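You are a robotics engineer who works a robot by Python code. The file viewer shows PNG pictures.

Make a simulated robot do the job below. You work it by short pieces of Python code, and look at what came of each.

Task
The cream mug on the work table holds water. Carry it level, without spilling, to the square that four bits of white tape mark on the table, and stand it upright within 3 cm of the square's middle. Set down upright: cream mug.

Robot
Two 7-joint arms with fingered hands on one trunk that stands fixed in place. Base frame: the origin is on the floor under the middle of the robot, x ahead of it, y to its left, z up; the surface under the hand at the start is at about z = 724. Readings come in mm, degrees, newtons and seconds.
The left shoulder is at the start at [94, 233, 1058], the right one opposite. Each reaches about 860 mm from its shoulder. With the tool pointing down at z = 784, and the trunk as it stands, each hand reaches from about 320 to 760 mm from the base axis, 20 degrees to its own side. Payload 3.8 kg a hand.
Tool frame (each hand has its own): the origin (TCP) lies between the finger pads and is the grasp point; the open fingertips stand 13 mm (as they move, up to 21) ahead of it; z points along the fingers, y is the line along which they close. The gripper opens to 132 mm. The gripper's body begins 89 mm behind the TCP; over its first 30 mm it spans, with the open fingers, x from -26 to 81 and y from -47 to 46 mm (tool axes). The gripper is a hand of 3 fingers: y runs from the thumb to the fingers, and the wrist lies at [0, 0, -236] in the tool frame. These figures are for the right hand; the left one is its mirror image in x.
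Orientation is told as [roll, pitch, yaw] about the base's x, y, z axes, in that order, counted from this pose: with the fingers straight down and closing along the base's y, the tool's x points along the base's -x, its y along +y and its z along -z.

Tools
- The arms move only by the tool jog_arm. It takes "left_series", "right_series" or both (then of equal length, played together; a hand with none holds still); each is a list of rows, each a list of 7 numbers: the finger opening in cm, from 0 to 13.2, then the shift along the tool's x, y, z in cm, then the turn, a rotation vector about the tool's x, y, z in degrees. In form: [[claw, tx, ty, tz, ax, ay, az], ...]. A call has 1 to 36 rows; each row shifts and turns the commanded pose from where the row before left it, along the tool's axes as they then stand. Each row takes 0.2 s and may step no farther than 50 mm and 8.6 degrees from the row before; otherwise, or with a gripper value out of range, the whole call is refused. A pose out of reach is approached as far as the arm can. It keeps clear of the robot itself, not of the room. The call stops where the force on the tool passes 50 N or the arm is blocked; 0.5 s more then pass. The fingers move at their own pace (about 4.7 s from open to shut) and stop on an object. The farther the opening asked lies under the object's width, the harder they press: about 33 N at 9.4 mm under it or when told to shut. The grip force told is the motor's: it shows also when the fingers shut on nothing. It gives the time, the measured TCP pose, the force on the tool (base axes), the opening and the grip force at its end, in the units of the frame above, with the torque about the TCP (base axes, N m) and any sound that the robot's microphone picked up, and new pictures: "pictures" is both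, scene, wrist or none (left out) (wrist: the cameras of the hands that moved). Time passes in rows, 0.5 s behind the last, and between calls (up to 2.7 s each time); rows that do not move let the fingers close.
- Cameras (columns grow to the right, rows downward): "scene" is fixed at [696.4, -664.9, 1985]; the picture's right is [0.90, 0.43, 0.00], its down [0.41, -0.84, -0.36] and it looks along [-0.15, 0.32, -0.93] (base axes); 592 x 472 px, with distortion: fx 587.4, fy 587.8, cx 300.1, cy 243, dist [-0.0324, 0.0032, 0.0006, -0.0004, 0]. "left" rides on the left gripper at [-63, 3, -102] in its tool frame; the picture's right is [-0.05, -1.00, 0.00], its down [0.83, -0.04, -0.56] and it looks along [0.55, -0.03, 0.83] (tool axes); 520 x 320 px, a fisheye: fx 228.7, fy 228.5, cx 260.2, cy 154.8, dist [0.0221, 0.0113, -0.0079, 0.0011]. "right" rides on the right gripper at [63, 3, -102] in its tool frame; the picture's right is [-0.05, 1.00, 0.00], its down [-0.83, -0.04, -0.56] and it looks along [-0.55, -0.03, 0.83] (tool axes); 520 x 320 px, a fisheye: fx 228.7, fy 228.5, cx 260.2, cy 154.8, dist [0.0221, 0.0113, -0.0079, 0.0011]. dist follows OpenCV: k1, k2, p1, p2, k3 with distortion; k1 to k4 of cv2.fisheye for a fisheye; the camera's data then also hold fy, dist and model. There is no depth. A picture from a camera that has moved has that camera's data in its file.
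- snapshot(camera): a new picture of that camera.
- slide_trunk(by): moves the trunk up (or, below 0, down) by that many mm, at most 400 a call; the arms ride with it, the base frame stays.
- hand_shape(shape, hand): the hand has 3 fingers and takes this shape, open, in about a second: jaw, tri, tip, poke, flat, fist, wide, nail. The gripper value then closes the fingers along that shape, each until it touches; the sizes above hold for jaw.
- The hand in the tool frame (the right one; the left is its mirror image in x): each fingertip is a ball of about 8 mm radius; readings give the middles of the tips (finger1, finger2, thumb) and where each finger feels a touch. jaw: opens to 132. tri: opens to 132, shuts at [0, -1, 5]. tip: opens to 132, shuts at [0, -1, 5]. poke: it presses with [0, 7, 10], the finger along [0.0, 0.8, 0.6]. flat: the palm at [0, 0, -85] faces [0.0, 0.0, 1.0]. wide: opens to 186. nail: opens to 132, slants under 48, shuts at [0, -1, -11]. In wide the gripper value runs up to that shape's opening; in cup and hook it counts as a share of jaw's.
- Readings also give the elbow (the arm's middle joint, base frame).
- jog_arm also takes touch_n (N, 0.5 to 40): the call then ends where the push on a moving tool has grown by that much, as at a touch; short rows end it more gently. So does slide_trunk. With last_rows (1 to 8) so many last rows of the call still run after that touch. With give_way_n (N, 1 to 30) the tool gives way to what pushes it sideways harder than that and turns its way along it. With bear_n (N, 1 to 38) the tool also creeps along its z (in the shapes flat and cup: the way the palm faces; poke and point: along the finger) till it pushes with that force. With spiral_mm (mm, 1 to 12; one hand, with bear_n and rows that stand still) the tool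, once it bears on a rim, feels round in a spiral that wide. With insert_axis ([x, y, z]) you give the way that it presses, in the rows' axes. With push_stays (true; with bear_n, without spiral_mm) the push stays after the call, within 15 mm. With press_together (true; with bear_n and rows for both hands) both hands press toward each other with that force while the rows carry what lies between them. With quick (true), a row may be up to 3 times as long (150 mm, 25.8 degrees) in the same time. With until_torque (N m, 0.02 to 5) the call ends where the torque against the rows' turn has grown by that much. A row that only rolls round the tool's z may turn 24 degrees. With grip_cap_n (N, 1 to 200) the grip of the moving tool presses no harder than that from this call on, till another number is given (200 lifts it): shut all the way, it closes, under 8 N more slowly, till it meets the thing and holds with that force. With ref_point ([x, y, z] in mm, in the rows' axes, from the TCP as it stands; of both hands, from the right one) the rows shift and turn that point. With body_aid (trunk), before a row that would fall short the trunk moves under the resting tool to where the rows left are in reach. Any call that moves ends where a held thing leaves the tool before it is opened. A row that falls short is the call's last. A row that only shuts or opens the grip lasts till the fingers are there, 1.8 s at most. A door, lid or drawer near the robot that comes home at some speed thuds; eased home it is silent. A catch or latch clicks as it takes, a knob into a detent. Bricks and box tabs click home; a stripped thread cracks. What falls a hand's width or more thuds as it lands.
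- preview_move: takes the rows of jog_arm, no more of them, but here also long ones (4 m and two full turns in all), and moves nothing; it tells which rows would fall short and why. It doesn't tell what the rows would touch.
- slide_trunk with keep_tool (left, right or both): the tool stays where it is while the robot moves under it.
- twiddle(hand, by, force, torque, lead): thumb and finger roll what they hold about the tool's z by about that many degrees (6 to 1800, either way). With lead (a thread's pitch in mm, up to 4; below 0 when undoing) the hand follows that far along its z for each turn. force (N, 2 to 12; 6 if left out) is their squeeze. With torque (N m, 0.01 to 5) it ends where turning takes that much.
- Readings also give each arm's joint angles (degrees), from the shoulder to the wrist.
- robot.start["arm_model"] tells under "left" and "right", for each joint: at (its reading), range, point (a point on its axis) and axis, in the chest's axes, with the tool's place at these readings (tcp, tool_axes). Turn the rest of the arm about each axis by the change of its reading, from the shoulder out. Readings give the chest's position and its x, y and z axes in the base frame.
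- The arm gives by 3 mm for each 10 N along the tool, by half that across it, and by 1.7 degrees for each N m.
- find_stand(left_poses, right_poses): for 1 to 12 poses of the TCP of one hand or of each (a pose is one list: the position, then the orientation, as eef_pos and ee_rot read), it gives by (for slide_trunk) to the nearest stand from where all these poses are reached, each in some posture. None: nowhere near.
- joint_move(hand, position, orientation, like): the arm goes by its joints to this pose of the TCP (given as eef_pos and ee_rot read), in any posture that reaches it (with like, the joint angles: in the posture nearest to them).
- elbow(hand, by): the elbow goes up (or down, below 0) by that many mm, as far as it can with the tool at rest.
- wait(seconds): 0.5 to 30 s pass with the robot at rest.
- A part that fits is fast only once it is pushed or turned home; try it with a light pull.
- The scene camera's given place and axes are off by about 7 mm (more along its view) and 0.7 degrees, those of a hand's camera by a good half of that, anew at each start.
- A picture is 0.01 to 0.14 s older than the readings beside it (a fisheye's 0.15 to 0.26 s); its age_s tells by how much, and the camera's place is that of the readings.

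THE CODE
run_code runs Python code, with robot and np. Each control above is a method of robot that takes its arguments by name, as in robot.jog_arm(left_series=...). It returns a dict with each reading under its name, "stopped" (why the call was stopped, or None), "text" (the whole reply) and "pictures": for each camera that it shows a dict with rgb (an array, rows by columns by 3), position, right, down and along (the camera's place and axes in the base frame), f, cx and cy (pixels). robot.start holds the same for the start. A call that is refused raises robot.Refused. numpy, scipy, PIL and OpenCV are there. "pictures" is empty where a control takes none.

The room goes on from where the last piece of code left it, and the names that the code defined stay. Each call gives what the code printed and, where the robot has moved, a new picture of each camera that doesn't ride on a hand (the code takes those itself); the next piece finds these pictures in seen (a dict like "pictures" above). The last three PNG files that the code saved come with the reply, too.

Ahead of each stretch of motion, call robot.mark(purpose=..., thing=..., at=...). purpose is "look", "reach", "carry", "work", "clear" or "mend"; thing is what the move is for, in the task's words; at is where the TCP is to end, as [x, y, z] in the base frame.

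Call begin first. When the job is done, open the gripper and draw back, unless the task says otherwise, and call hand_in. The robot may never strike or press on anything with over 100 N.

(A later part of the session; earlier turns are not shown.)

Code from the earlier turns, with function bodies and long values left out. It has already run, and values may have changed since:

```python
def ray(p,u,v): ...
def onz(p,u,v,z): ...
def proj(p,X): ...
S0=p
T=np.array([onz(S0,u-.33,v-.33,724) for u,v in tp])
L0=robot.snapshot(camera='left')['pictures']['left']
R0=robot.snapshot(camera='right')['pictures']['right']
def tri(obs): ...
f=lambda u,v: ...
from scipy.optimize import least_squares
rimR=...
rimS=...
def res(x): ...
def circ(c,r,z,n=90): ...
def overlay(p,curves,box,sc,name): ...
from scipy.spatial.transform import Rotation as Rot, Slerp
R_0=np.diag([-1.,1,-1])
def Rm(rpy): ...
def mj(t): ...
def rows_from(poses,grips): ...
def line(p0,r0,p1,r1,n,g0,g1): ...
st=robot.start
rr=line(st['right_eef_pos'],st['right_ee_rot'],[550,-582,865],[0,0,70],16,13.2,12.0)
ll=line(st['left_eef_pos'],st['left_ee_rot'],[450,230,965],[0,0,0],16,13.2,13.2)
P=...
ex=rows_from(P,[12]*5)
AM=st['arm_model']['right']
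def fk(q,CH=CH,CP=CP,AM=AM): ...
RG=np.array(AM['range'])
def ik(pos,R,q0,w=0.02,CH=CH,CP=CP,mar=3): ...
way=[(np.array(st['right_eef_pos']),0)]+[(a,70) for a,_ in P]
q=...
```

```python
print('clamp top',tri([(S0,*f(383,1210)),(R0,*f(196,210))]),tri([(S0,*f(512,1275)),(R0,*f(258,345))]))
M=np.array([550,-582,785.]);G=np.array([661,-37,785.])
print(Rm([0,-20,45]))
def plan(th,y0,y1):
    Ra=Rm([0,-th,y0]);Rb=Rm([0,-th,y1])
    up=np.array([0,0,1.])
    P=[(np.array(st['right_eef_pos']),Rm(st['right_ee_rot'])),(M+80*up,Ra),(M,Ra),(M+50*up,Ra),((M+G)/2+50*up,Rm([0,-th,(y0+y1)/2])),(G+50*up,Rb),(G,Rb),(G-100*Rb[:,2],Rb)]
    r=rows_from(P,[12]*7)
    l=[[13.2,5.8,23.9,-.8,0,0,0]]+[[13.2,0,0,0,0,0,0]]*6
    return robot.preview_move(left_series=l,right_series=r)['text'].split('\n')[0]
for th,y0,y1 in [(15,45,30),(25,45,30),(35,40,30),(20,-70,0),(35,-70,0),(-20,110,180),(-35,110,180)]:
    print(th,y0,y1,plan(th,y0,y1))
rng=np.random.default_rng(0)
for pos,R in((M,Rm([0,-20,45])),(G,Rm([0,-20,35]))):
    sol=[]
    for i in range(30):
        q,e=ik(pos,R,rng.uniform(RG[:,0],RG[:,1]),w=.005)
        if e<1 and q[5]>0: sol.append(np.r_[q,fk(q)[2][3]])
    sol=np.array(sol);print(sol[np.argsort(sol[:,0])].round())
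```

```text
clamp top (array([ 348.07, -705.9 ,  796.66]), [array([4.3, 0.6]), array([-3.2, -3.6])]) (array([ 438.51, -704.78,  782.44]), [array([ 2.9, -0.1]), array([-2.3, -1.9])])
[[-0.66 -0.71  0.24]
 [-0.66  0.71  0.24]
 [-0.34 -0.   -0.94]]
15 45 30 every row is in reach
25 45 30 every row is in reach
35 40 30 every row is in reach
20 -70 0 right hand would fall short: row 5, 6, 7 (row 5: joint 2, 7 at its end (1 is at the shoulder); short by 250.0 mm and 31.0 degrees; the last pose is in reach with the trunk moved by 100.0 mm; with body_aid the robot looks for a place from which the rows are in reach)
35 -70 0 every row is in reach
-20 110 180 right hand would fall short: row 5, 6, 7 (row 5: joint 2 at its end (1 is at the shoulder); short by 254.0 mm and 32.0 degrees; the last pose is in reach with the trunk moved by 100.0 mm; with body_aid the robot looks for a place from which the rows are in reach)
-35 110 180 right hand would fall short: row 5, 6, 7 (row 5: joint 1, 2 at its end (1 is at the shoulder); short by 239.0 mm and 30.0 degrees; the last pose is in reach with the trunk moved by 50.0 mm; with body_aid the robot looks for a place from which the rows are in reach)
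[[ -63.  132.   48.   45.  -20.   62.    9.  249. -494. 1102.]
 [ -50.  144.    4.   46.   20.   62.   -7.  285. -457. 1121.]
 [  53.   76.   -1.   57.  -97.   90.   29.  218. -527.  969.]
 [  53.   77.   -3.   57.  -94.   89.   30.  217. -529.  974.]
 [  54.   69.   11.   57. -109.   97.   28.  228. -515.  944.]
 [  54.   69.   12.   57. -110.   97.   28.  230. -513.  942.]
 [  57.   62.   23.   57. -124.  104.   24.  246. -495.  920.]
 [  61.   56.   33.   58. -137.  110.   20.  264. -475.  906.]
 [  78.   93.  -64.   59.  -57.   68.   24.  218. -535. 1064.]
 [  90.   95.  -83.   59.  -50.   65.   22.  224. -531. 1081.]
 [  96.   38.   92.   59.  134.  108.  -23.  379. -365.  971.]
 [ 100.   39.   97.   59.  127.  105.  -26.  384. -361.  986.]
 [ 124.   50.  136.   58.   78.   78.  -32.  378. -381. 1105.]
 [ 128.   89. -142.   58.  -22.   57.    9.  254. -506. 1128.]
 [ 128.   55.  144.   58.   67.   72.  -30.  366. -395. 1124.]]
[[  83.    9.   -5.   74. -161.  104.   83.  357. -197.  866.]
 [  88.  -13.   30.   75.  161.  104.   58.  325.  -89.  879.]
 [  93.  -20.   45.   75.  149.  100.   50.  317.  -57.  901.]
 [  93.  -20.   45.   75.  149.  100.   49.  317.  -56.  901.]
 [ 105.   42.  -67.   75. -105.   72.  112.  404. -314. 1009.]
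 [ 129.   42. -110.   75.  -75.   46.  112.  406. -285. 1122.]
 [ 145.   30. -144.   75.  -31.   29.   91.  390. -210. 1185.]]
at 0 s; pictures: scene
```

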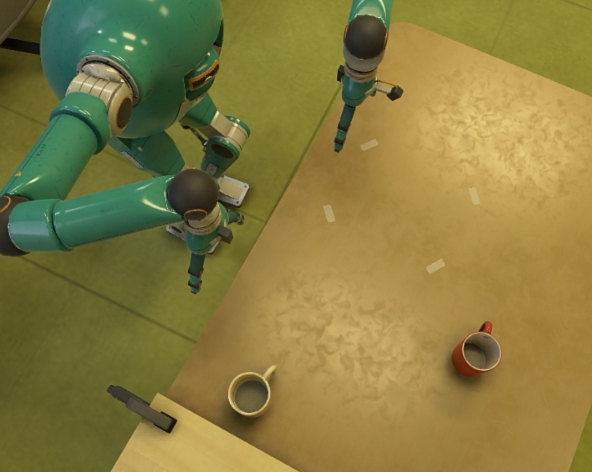

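```python
rg=[0,-20,45];Ra=Rm(rg);up=np.array([0,0,1.])
M=np.array([551,-581,782.])
pre=M-85*Ra[:,2]
rr=line(st['right_eef_pos'],st['right_ee_rot'],pre,rg,14,13.2,12.0)
ll=line(st['left_eef_pos'],st['left_ee_rot'],[450,230,965],[0,0,0],14,13.2,13.2)
Rb=Rm([0,-20,45])
ex=rows_from([(pre,Ra),(M,Ra),(M+50*up,Ra),((M+G)/2+50*up,Ra),(G+50*up,Rb),(G,Rb),(G-100*Rb[:,2],Rb)],[12]*6)
t=robot.preview_move(left_series=ll+[[13.2,0,0,0,0,0,0]]*6,right_series=rr+ex)['text'];print(pre,t,np.abs(rr).max(0))
def brief(r):
    for k in ('stopped','time_s','right_eef_pos','right_ee_rot','right_force','right_moment','right_grip_width','right_gripper_force','right_fingertips','right_joint angles','right_elbow'): print(k,r.get(k))
if t.startswith('every row'):
    robot.mark(purpose='reach',thing='cream mug',at=[float(v) for v in pre])
    r=robot.jog_arm(left_series=ll,right_series=rr);print(r['text'])
    R1=robot.snapshot(camera='right')['pictures']['right']
    overlay(R1,[circ(M,41,810),circ(M,38,722)],(0,0,520,320),3,'R.png')
```

```text
[ 530.44 -601.56  861.87] every row is in reach
left fingertips at the last pose, as now bent (base frame): [[462.0, 304.0, 961.0], [438.0, 304.0, 962.0], [449.0, 155.0, 963.0]]
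right fingertips at the last pose, as now bent (base frame): [[578.0, -16.0, 870.0], [594.0, 0.0, 878.0], [691.0, -113.0, 875.0]] [13.2   1.02  3.23  1.66  1.04  2.5   5.88]
time_s: 3.1
left_eef_pos: [449.1, 230.0, 966.9]
left_ee_rot: [0.0, -0.1, 0.2]
left_force: [0.2, 0.7, -0.1]
left_moment: [0.03, 0.04, 0.01]
left_grip_width: 132.0
left_gripper_force: 0.0
left_shape: jaw
left_fingertips: [[-12.5, 73.9, 4.8], [12.0, 74.6, 5.6], [0.2, -75.0, 3.5]]
left_joint angles: [117.3, 81.8, -61.5, 114.7, -70.4, 101.8, -26.6]
left_elbow: [295.5, 477.6, 1133.4]
right_eef_pos: [530.7, -602.2, 861.4]
right_ee_rot: [-0.1, -20.0, 44.9]
right_force: [-0.3, -0.5, 0.8]
right_moment: [-0.01, 0.0, 0.02]
right_grip_width: 119.9
right_gripper_force: 0.0
right_shape: jaw
right_fingertips: [[12.1, 67.3, 5.9], [-11.9, 67.7, 6.1], [-0.5, -69.5, 5.0]]
right_joint angles: [55.5, 86.0, -5.5, 56.6, -86.5, 93.7, 29.4]
right_elbow: [206.1, -539.3, 1022.8]
left joints allow a turn about the tool's z of: [150.0, -200.0]
right joints allow a turn about the tool's z of: [140.0, -200.0]
trunk travel left (down, up): [-350.0, 132.0]
chest position: [46.1, -1.0, 1048.0]
chest axes: [[0.8734, 0.0, -0.4871], [0.0, 1.0, 0.0], [0.4871, 0.0, 0.8734]]
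at 3 s; pictures: scene, R.png
```

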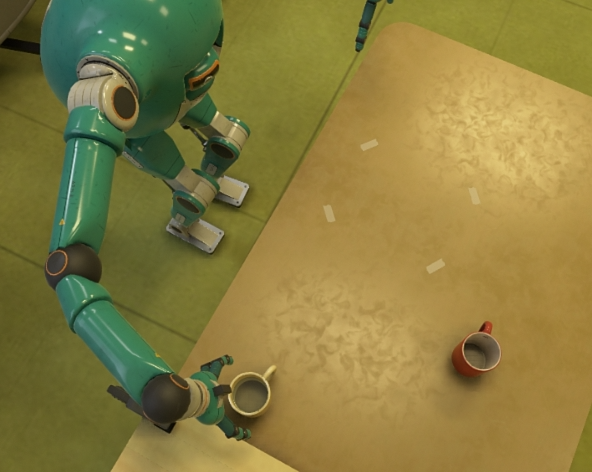

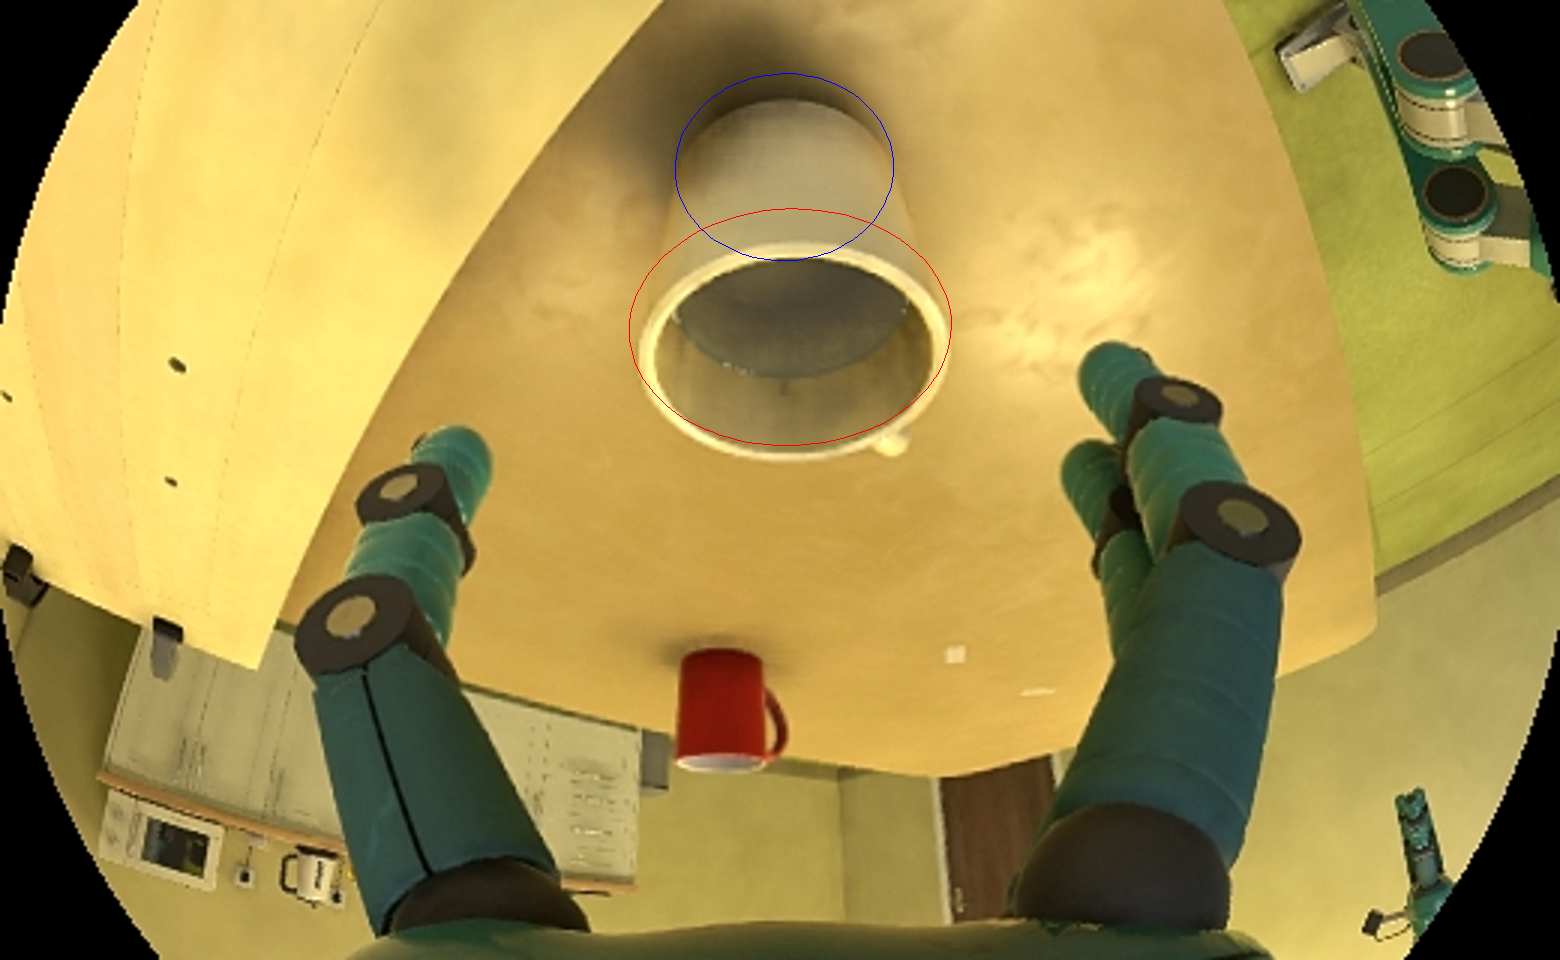

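```python
cur=r
def tool2base(r,X): return np.array(r['right_eef_pos'])+np.array(X)@Rm(r['right_ee_rot']).T
def ball(p,c,rad=8):
    d=c-p['position'];d/=np.linalg.norm(d);a=np.cross(d,[0,0,1.]);a/=np.linalg.norm(a);b=np.cross(d,a);t=np.linspace(0,2*np.pi,40)
    return c+rad*(np.outer(np.cos(t),a)+np.outer(np.sin(t),b))
def adj(p,e):
    R=np.array([p['right'],p['down'],p['along']]).T
    R2=R@Rot.from_rotvec(np.radians(e[3:])).as_matrix()
    q=dict(p);q['position']=p['position']+R@e[:3];q['right'],q['down'],q['along']=R2.T;return q
rimR1=[f(u,v) for u,v in [(795,250),(735,260),(685,287),(655,323),(646,360),(660,402),(700,436),(745,453),(790,457),(845,450),(895,428),(930,392),(942,350),(930,313),(895,277),(850,257)]]
tobs=[(0,'S',f(1108,434)),(0,'L',f(598,128)),(0,'R0',f(1386,384)),(1,'S',f(987,640)),(1,'L',f(1022,183)),(1,'R0',f(1197,360)),(2,'S',f(1307,798)),(2,'R0',f(1086,646)),(2,'R1',f(955,654)),(3,'S',f(1424,588)),(3,'R1',f(1037,691))]
tips=tool2base(cur,cur['right_fingertips'])
tipobs=[f(1115,380),f(1094,474),f(455,465)]
def cams(x): return {'S':adj(S0,x[0:6]),'L':adj(L0,x[6:12]),'R0':adj(R0,x[12:18]),'R1':adj(R1,x[12:18])}
def res(x):
    C=cams(x);o=list(x[0:6]/[5,5,8,.5,.5,.5])+list(x[6:12]/[3,3,3,.3,.3,.3])+list(x[12:18]/[3,3,3,.3,.3,.3])
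    m=x[18:22];tz=x[22];Tt=x[23:31].reshape(4,2);red=x[31:34]
    o.append((tz-724)/3)
    for k,pts,sg in(('R0',rimR,1.),('S',rimS,1.),('R1',rimR1,.6)):
        for u,v in pts:
            X=onz(C[k],u,v,m[2]);o.append((np.hypot(*(X[:2]-m[:2]))-m[3])/sg)
    for i,k,uv in tobs:o+=list((proj(C[k],[*Tt[i],tz])[0]-uv)/.7)
    for k,uv in(('S',f(1445,1053)),('R0',f(904,835)),('R1',f(720,762))):o+=list((proj(C[k],red)[0]-uv)/.8)
    return np.array(o)
x0=np.r_[np.zeros(18),552,-580,810,39,724,T[:,:2].ravel(),930,-311,810]
s=least_squares(res,x0);X=s.x;print(X[:18].reshape(3,6),'\nmug',X[18:22],'table',X[22],'\n',X[23:31].reshape(4,2),X[23:31].reshape(4,2).mean(0),np.sqrt(np.mean(s.fun**2)))
C=cams(X);m=X[18:22]
overlay(C['R1'],[circ(m,m[3]+2,m[2]),circ(m,36,X[22]),circ(m,m[3]-2,m[2]-35)]+[ball(C['R1'],t) for t in tips],(0,0,520,320),3,'R.png')
for z in (760,770,780):print(z,[onz(C['R1'],*f(u,v),z) for u,v in((660,2),(520,178),(400,375))],onz(C['S'],*f(700,1305),z))
```

```text
[[ 4.12 -0.46 12.27  0.26  0.28  0.05]
 [-3.45 -0.42  1.58 -0.02 -0.25 -0.02]
 [ 0.04  1.89 -4.4  -0.32  0.43  0.06]] 
mug [ 553.78 -575.21  815.94   38.57] table 724.5583425901507 
 [[ 534.42   83.03]
 [ 519.24 -123.48]
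 [ 792.98 -139.88]
 [ 814.01   65.05]] [665.16 -28.82] 0.5817053327685742
760 [array([ 516.87, -653.27,  760.  ]), array([ 586.11, -655.31,  760.  ]), array([ 698.67, -656.8 ,  760.  ])] [ 555.97 -656.51  760.  ]
770 [array([ 513.86, -654.  ,  770.  ]), array([ 579.27, -655.93,  770.  ]), array([ 685.61, -657.35,  770.  ])] [ 557.14 -656.53  770.  ]
780 [array([ 510.84, -654.74,  780.  ]), array([ 572.43, -656.56,  780.  ]), array([ 672.55, -657.89,  780.  ])] [ 558.31 -656.54  780.  ]
at 3 s; pictures: R.png
```

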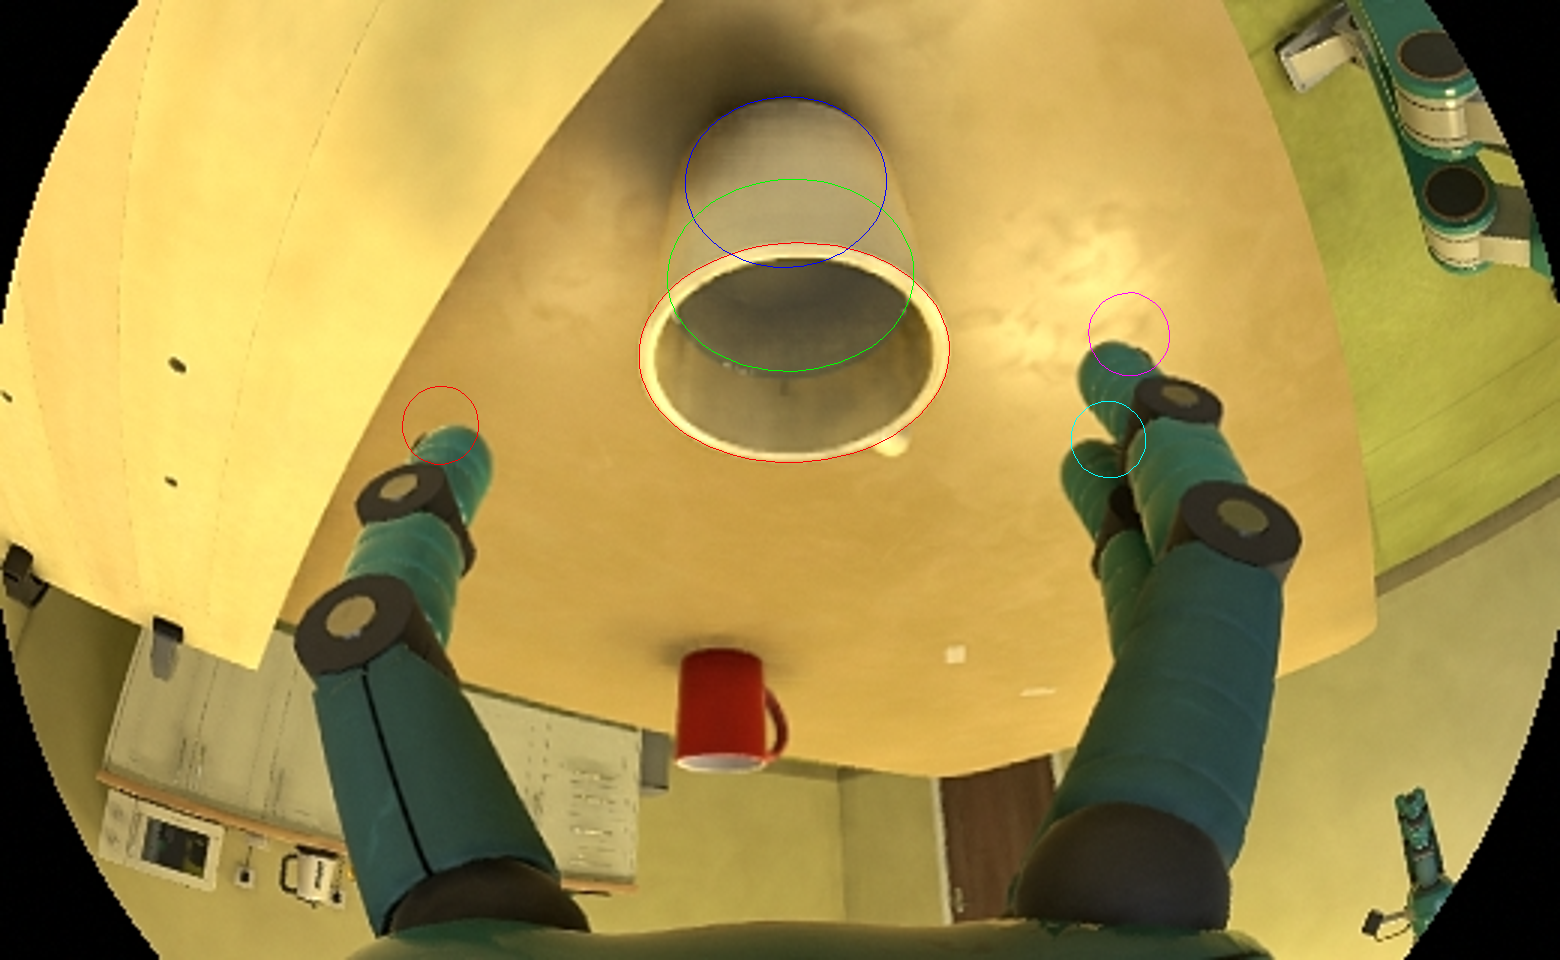

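```python
ltips=np.array(st['left_eef_pos'])+np.array(st['left_fingertips'])@Rm(st['left_ee_rot']).T
tips0=tool2base(st,st['right_fingertips'])
print('L nominal',proj(L0,ltips)*3+1,'\nR0',proj(R0,tips0)*3+1,'\nR1',proj(R1,tips)*3+1)
print(Rm(cur['right_ee_rot']).T@(R1['position']-cur['right_eef_pos']))
def res2(x):
    C=cams(x);o=list(res(x))
    o+=list((proj(C['R1'],tips)-tipobs).ravel()/1.5)
    o+=list((proj(C['R0'],tips0)-[f(1143,380),f(1120,474),f(425,467)]).ravel()/1.5)
    o+=list((proj(C['L'],ltips)-[f(397,340),f(421,443),f(1160,430)]).ravel()/1.5)
    return np.array(o)
s2=least_squares(res2,X);X2=s2.x;print(X2[:18].reshape(3,6),'\nmug',X2[18:22],'table',X2[22],'\n',X2[23:31].reshape(4,2),X2[23:31].reshape(4,2).mean(0),np.sqrt(np.mean(s2.fun**2)),s2.cost,s.cost)
C=cams(X2);m=X2[18:22]
overlay(C['R1'],[circ(m,m[3]+2,m[2]),circ(m,36,X2[22]),circ(m,m[3]-2,m[2]-35)]+[ball(C['R1'],t) for t in tips],(0,0,520,320),3,'R.png')
overlay(L0,[ball(L0,t) for t in ltips],(0,0,520,320),3,'L.png')
```

```text
L nominal [[ 386.37  346.13]
 [ 411.89  452.29]
 [1148.03  439.13]] 
R0 [[1170.5   353.62]
 [1142.81  462.69]
 [ 401.57  450.86]] 
R1 [[1145.69  343.55]
 [1123.1   451.75]
 [ 435.52  436.39]]
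[  60.2     2.35 -102.15]
[[ 2.83 -0.82  1.92  0.23  0.15  0.25]
 [-1.79  0.94  1.05 -0.32 -0.44 -0.03]
 [ 0.33 -5.42 -9.82 -0.58  0.15  0.27]] 
mug [ 549.31 -579.73  812.19   39.17] table 723.3666958718776 
 [[ 531.46   83.19]
 [ 515.52 -124.46]
 [ 791.87 -141.66]
 [ 813.95   63.86]] [663.2  -29.77] 0.7910190307977109 32.5369775683758 14.550387049370094
at 3 s; pictures: R.png, L.png
```

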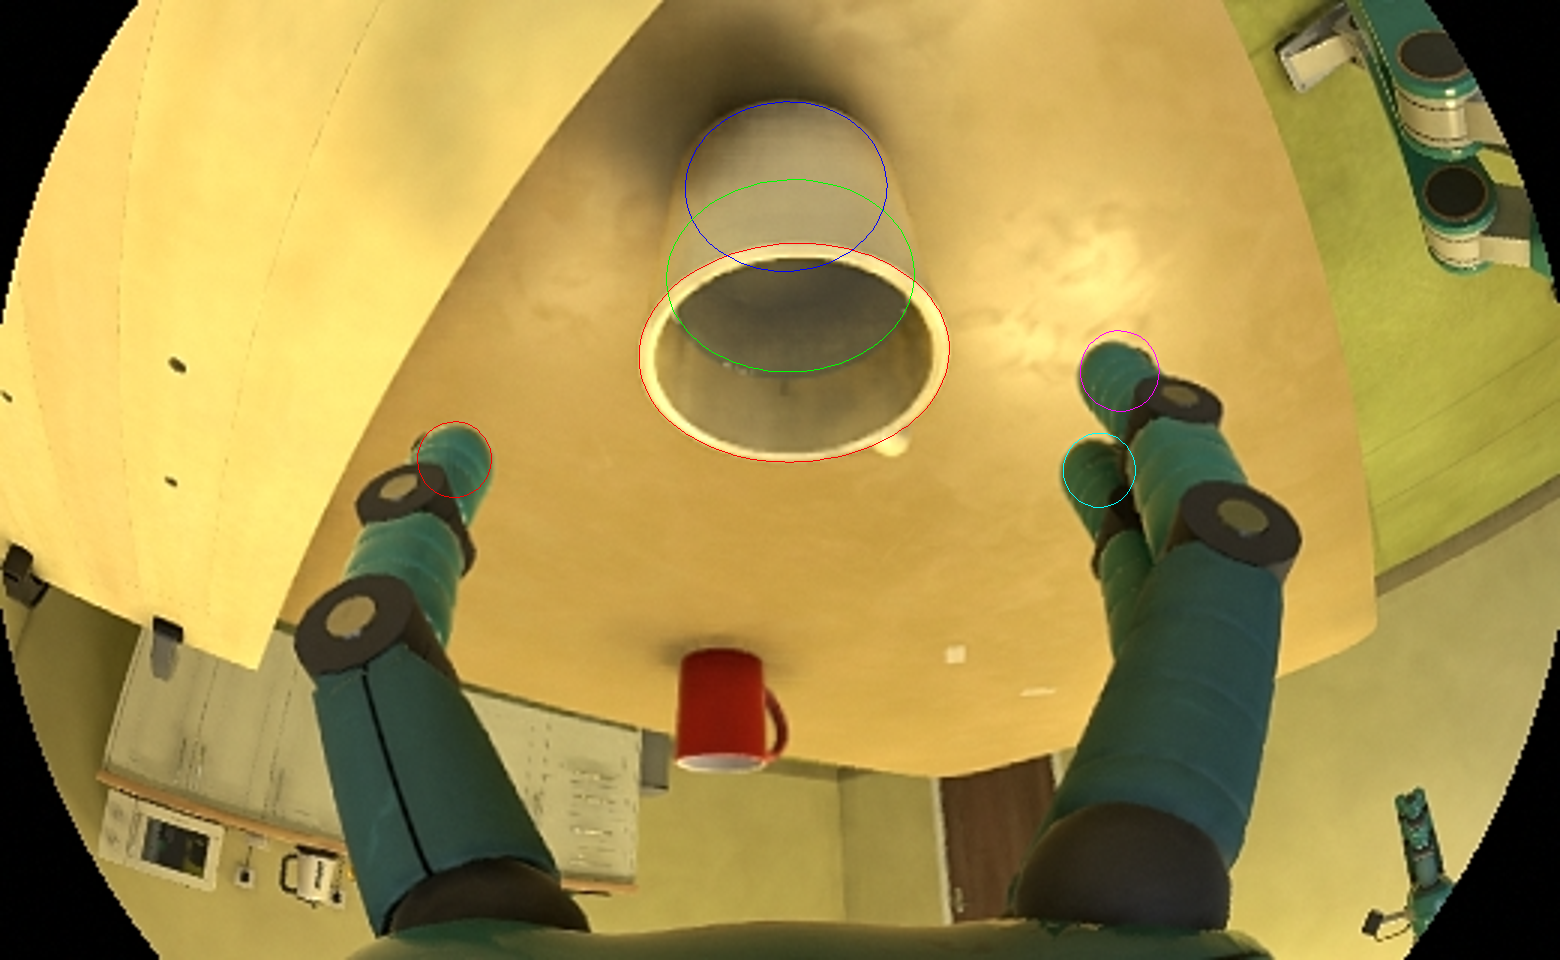

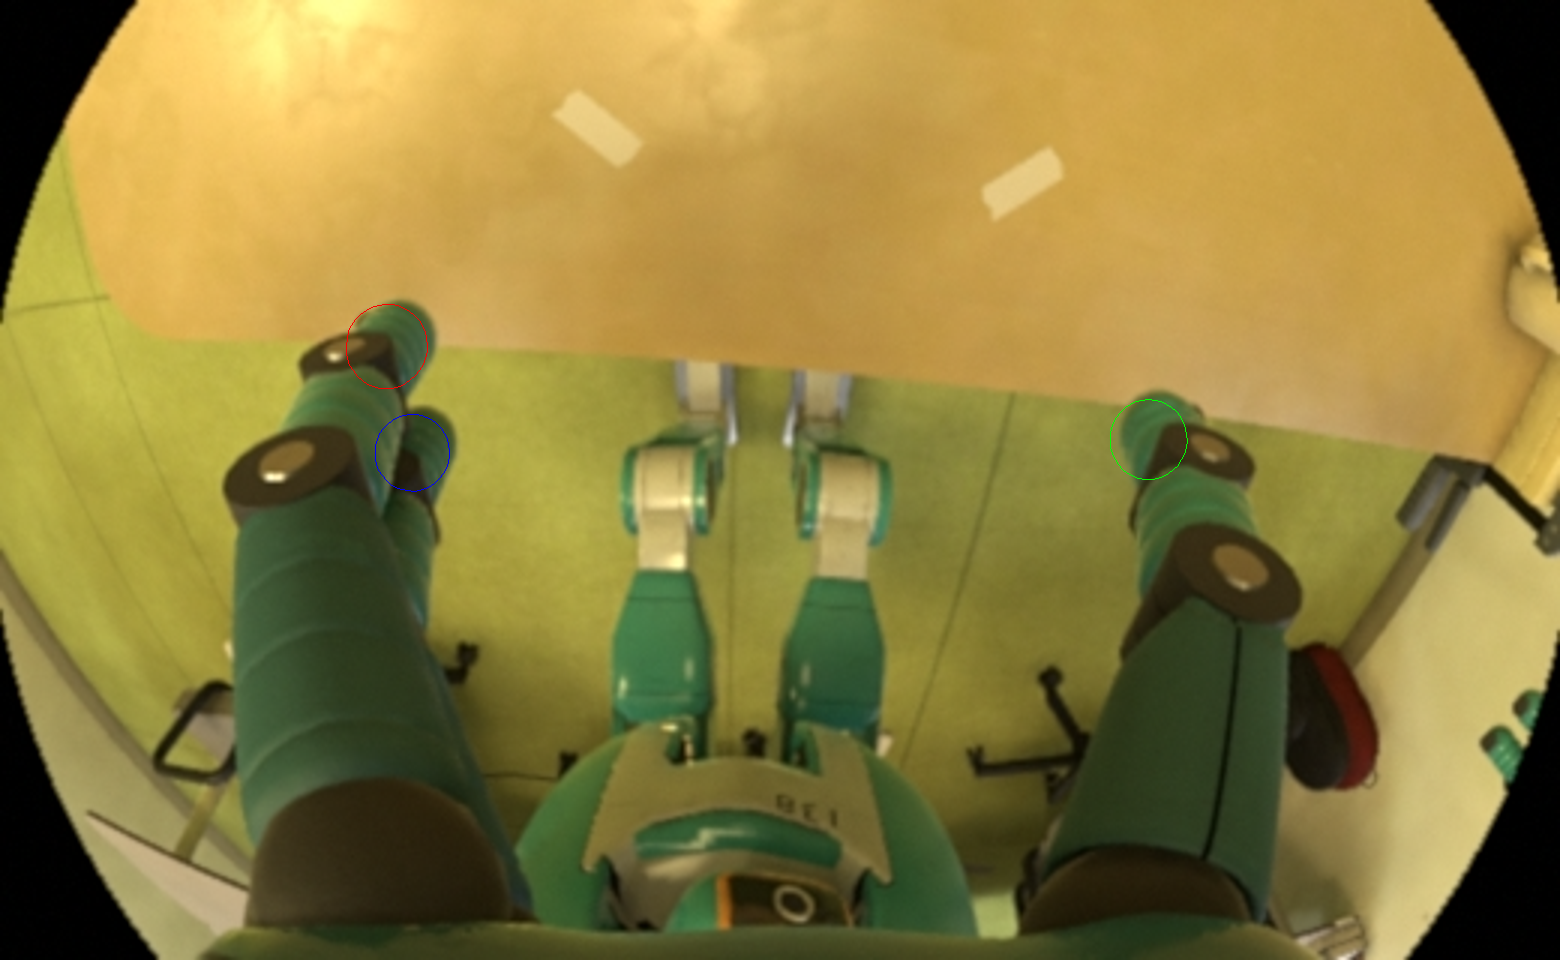

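```python
Mg=np.array([549.5,-579.5,782])-10*Ra[:,2]
rr=line(cur['right_eef_pos'],rg,Mg,rg,8,12.0,10.4)
robot.mark(purpose='reach',thing='cream mug',at=[float(v) for v in Mg])
r=robot.jog_arm(right_series=rr);brief(r);cur2=r
R2=robot.snapshot(camera='right')['pictures']['right'];c2=adj(R2,X2[12:18])
overlay(c2,[circ(m,m[3]+2,m[2]),circ(m,36,X2[22])]+[ball(c2,t) for t in tool2base(r,r['right_fingertips'])],(0,0,520,320),3,'R.png')
```

```text
stopped None
time_s 5.1
right_eef_pos [547.0, -581.0, 791.3]
right_ee_rot [-0.1, -19.9, 44.8]
right_force [0.4, 0.1, -0.3]
right_moment [0.03, 0.03, 0.0]
right_grip_width 99.5
right_gripper_force 0.1
right_fingertips [[11.9, 58.8, 5.2], [-11.7, 59.0, 5.6], [0.1, -60.5, 3.8]]
right_joint angles [52.7, 80.4, -8.0, 58.4, -88.7, 86.2, 30.5]
right_elbow [208.2, -535.7, 988.4]
at 5 s; pictures: scene, R.png
```

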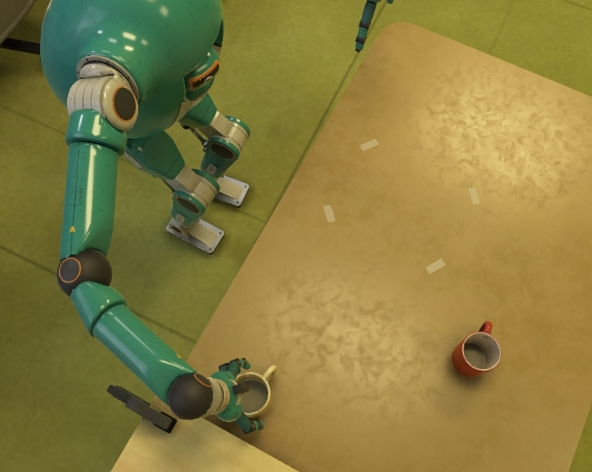

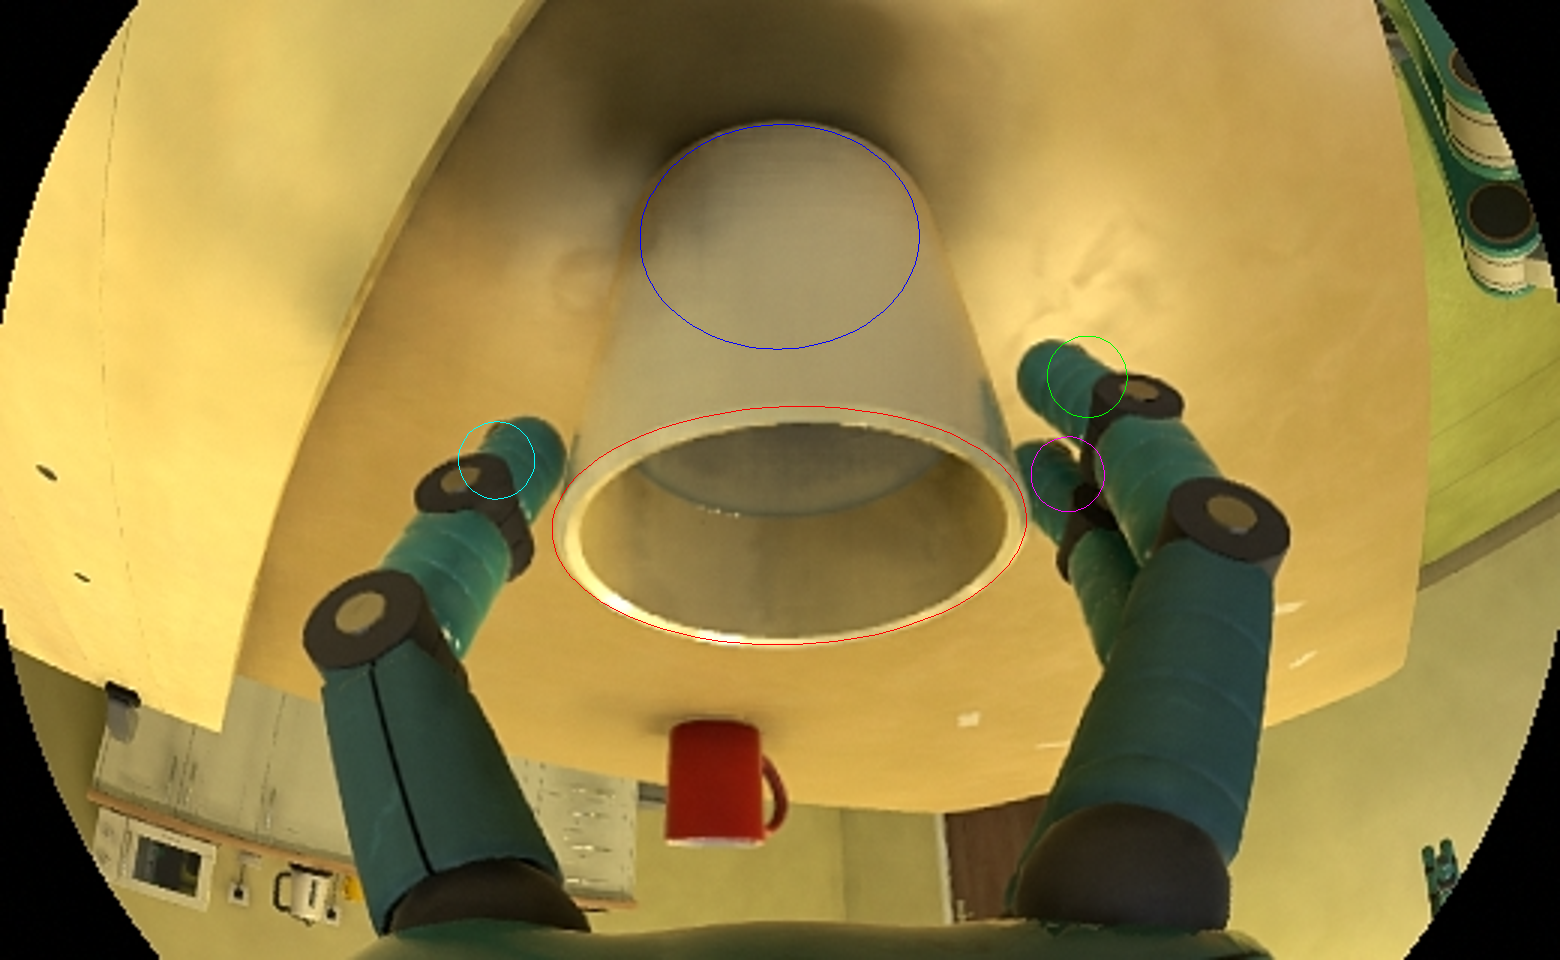

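```python
r=robot.jog_arm(right_series=[[6.8,0,0,0,0,0,0]]*2,grip_cap_n=28);print(r['text']);cur3=r
sn=robot.snapshot(camera='right');R3=sn['pictures']['right'];c3=adj(R3,X2[12:18])
overlay(c3,[circ(m,m[3]+2,m[2]),circ(m,36,X2[22])]+[ball(c3,t) for t in tool2base(r,r['right_fingertips'])],(0,0,520,320),3,'R.png')
```

```text
time_s: 7.0
left_eef_pos: [449.2, 229.9, 966.9]
left_ee_rot: [0.0, -0.1, 0.2]
left_force: [0.3, 0.5, -1.0]
left_mean force: [0.07, -0.13, 0.07]
left_moment: [0.0, 0.03, 0.01]
left_grip_width: 132.0
left_gripper_force: 0.1
left_shape: jaw
left_fingertips: [[-12.5, 73.9, 4.8], [12.0, 74.6, 5.6], [0.2, -75.0, 3.5]]
left_joint angles: [117.3, 81.8, -61.5, 114.7, -70.4, 101.9, -26.5]
left_elbow: [294.0, 475.4, 1135.0]
right_eef_pos: [546.8, -580.6, 791.0]
right_ee_rot: [-0.1, -20.0, 44.8]
right_force: [-1.1, 1.0, 0.4]
right_mean force: [-0.34, 0.75, -0.25]
right_moment: [0.09, 0.0, 0.0]
right_grip_width: 72.0
right_gripper_force: 14.9
right_shape: jaw
right_fingertips: [[12.2, 43.0, 5.5], [-12.1, 43.7, 5.1], [0.1, -47.3, 3.8]]
right_touch: [[11.3, 38.2, 5.1], [-9.1, 37.8, 4.1], [-0.4, -40.7, 4.1]]
right_joint angles: [52.7, 80.3, -8.1, 58.4, -88.7, 86.3, 30.5]
right_elbow: [210.8, -532.1, 985.5]
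right joints allow a turn about the tool's z of: [140.0, -200.0]
trunk travel left (down, up): [-350.0, 132.0]
chest position: [46.1, -1.0, 1048.0]
chest axes: [[0.8734, 0.0, -0.4871], [0.0, 1.0, 0.0], [0.4871, 0.0, 0.8734]]
at 7 s; pictures: scene, R.png
```

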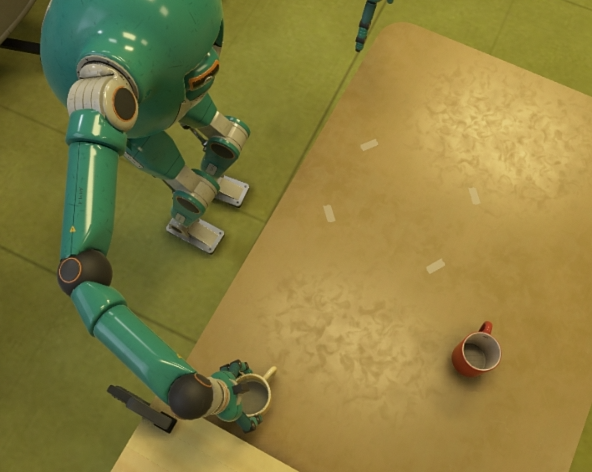

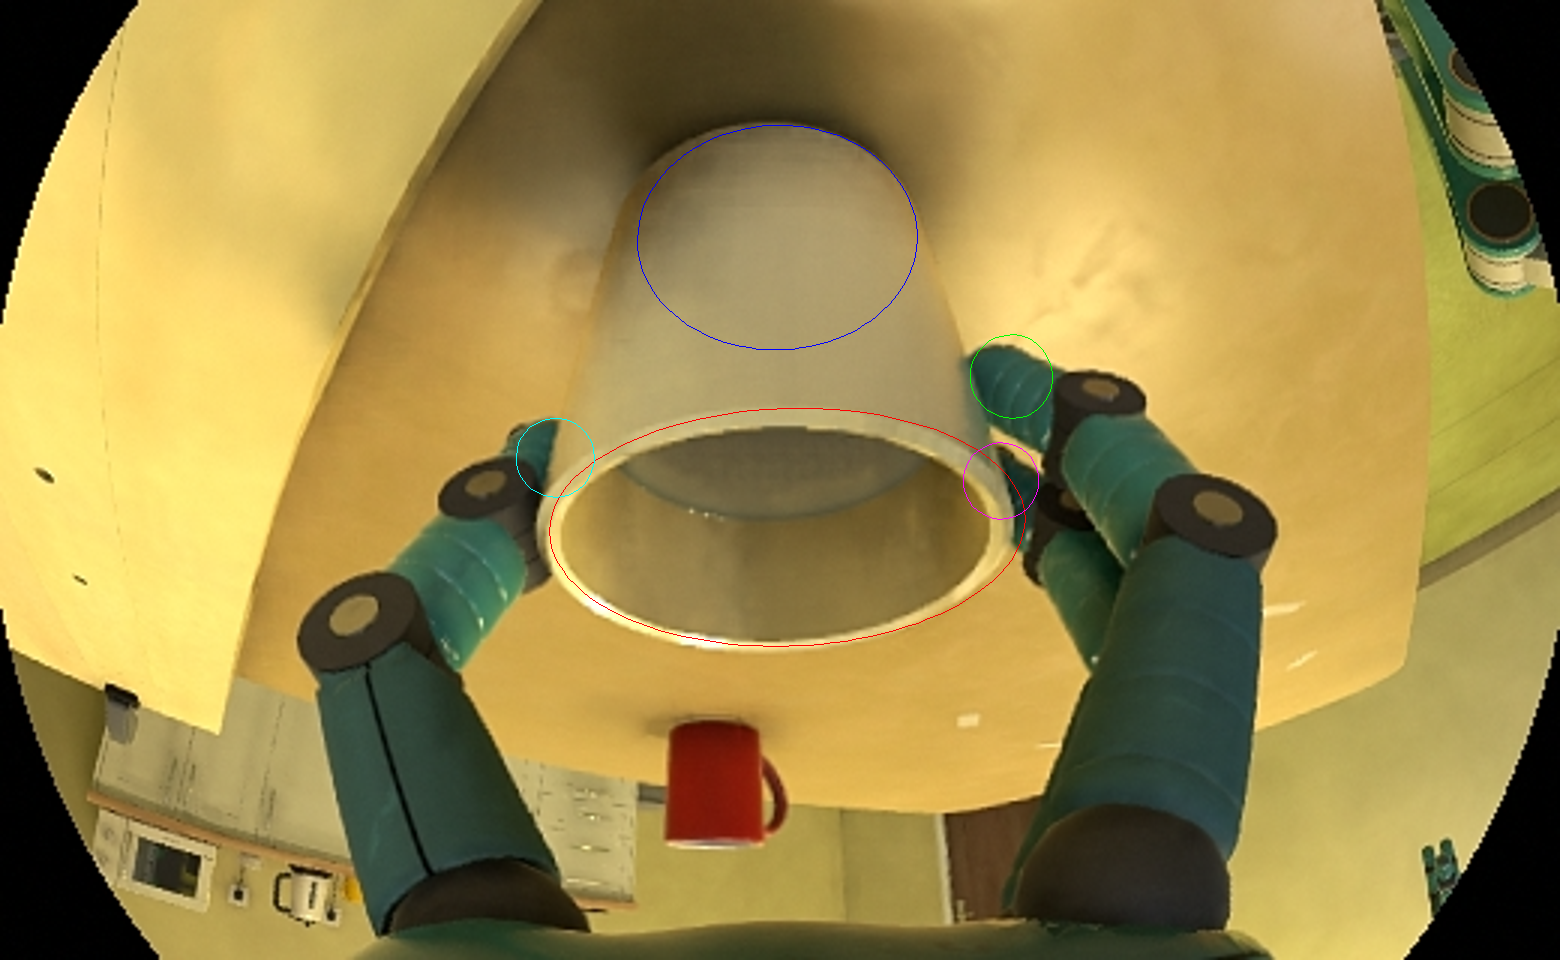

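```python
p0=np.array(cur3['right_eef_pos']);Gt=np.array([660.5,-31,p0[2]])
rg2=[0,-20,35];Rb=Rm(rg2)
g=6.4
rr=[[g,0,0,0,0,0,0]]+line(p0,rg,p0+45*up,rg,8,g,g)
ex=line(p0+45*up,rg,Gt+45*up,rg2,20,g,g)+rows_from([(Gt+45*up,Rb),(Gt-4*up,Rb),(Gt-100*Rb[:,2],Rb)],[g]*2)
t=robot.preview_move(right_series=rr+ex)['text'];print(t)
if t.startswith('every row'):
    robot.mark(purpose='carry',thing='cream mug',at=[float(v) for v in Gt])
    r=robot.jog_arm(right_series=rr);brief(r);print(r.get('right_touch'));cur4=r
    R4=robot.snapshot(camera='right')['pictures']['right'];c4=adj(R4,X2[12:18])
    d=np.array(r['right_eef_pos'])-p0
    overlay(c4,[circ(m,m[3]+2,m[2])+d,circ(m,36,X2[22])+d],(0,0,520,320),3,'R.png')
```

```text
every row is in reach
right fingertips at the last pose, as now bent (base frame): [[600.0, -22.0, 877.0], [619.0, -9.0, 885.0], [661.0, -90.0, 882.0]]
stopped None
time_s 9.3
right_eef_pos [545.3, -581.1, 835.5]
right_ee_rot [-0.2, -20.0, 44.8]
right_force [0.4, -0.2, -4.5]
right_moment [-0.02, 0.0, 0.0]
right_grip_width 71.2
right_gripper_force 23.8
right_fingertips [[12.0, 42.5, 5.1], [-12.3, 41.7, 5.9], [0.1, -47.3, 3.8]]
right_joint angles [55.7, 83.6, -8.0, 59.1, -87.4, 90.3, 32.2]
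right_elbow [215.2, -533.8, 1007.7]
[[11.2, 37.3, 4.8], [-9.9, 38.1, 4.0], [-0.3, -41.2, 2.9]]
at 9 s; pictures: scene, R.png
```

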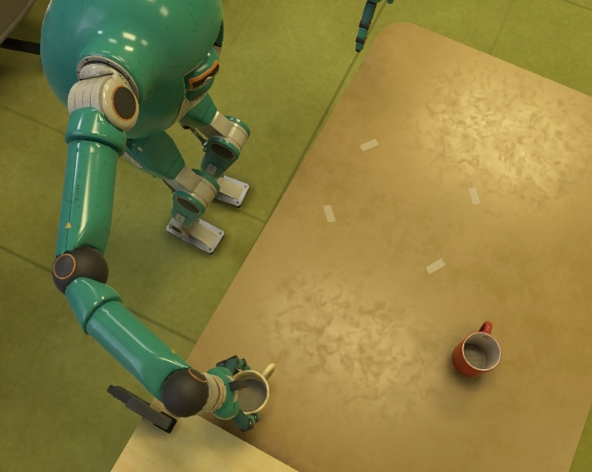

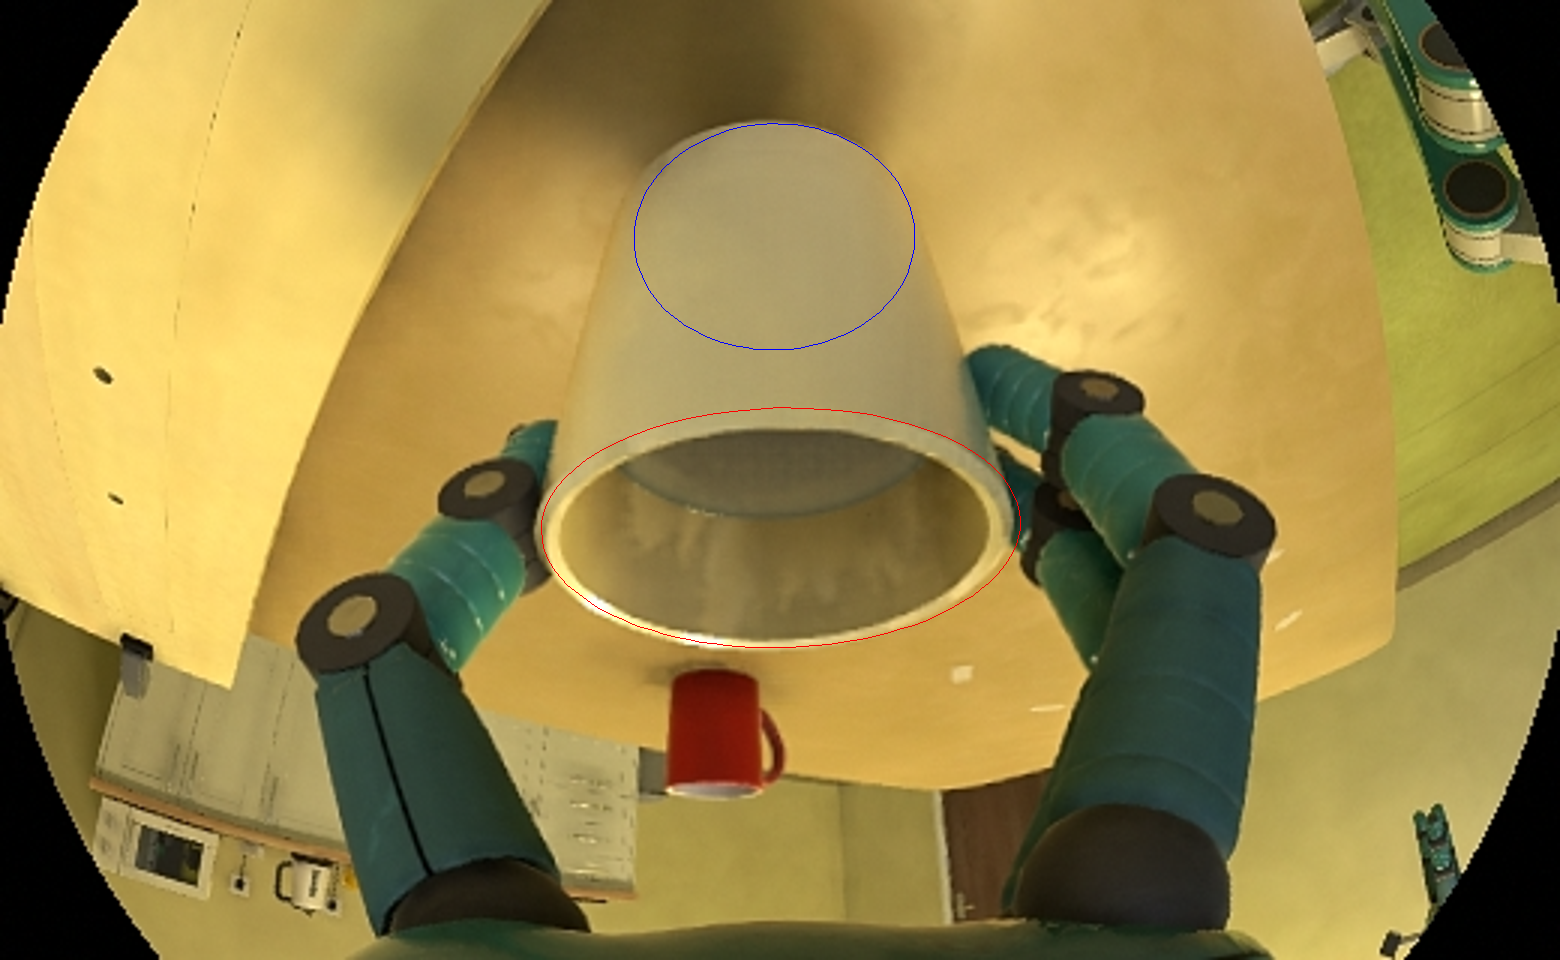

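```python
p1=np.array(cur4['right_eef_pos']);n=28;ts=np.linspace(0,1,n+1);poses=[]
for t_ in ts:
    k=mj(t_);pp=p1+(Gt-p1)*k;pp[2]=p1[2]+(Gt[2]+13-p1[2])*mj((t_-.55)/.45)
    poses.append((pp,Rm([0,-20,45-10*k])))
rr=rows_from(poses,[g]*n)
t=robot.preview_move(right_series=rr)['text'];print(t)
if t.startswith('every row'):
    r=robot.jog_arm(right_series=rr);brief(r);print(r.get('right_touch'));cur5=r
    R5=robot.snapshot(camera='right')['pictures']['right'];c5=adj(R5,X2[12:18])
    toT=lambda Xw:(Xw-p0)@Rm(cur3['right_ee_rot'])
    cs=[tool2base(r,toT(c)) for c in (circ(m,m[3]+2,m[2]),circ(m,36,X2[22]))]
    TT=X2[23:31].reshape(4,2)
    cs+=[circ(t_,6,X2[22]) for t_ in TT]
    overlay(c5,cs,(0,0,520,320),3,'R.png')
    S5=adj(robot.snapshot(camera='scene')['pictures']['scene'],X2[:6])
    overlay(S5,cs,(300,110,500,290),5,'S.png')
```

```text
every row is in reach
right fingertips at the last pose, as now bent (base frame): [[630.0, -3.0, 796.0], [649.0, 10.0, 805.0], [690.0, -69.0, 801.0]]
stopped None
time_s 15.1
right_eef_pos [662.9, -31.7, 805.1]
right_ee_rot [0.2, -20.3, 35.0]
right_force [0.4, -0.4, -4.2]
right_moment [-0.04, 0.01, 0.0]
right_grip_width 71.2
right_gripper_force 24.8
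right_fingertips [[12.0, 42.5, 5.1], [-12.3, 41.7, 5.9], [0.1, -47.3, 3.8]]
right_joint angles [93.8, 32.7, -41.4, 75.0, -122.8, 88.2, 105.5]
right_elbow [396.0, -288.5, 950.3]
[[11.6, 37.0, 5.4], [-10.5, 38.3, 4.0], [0.0, -40.8, 3.1]]
at 15 s; pictures: scene, R.png, S.png
```

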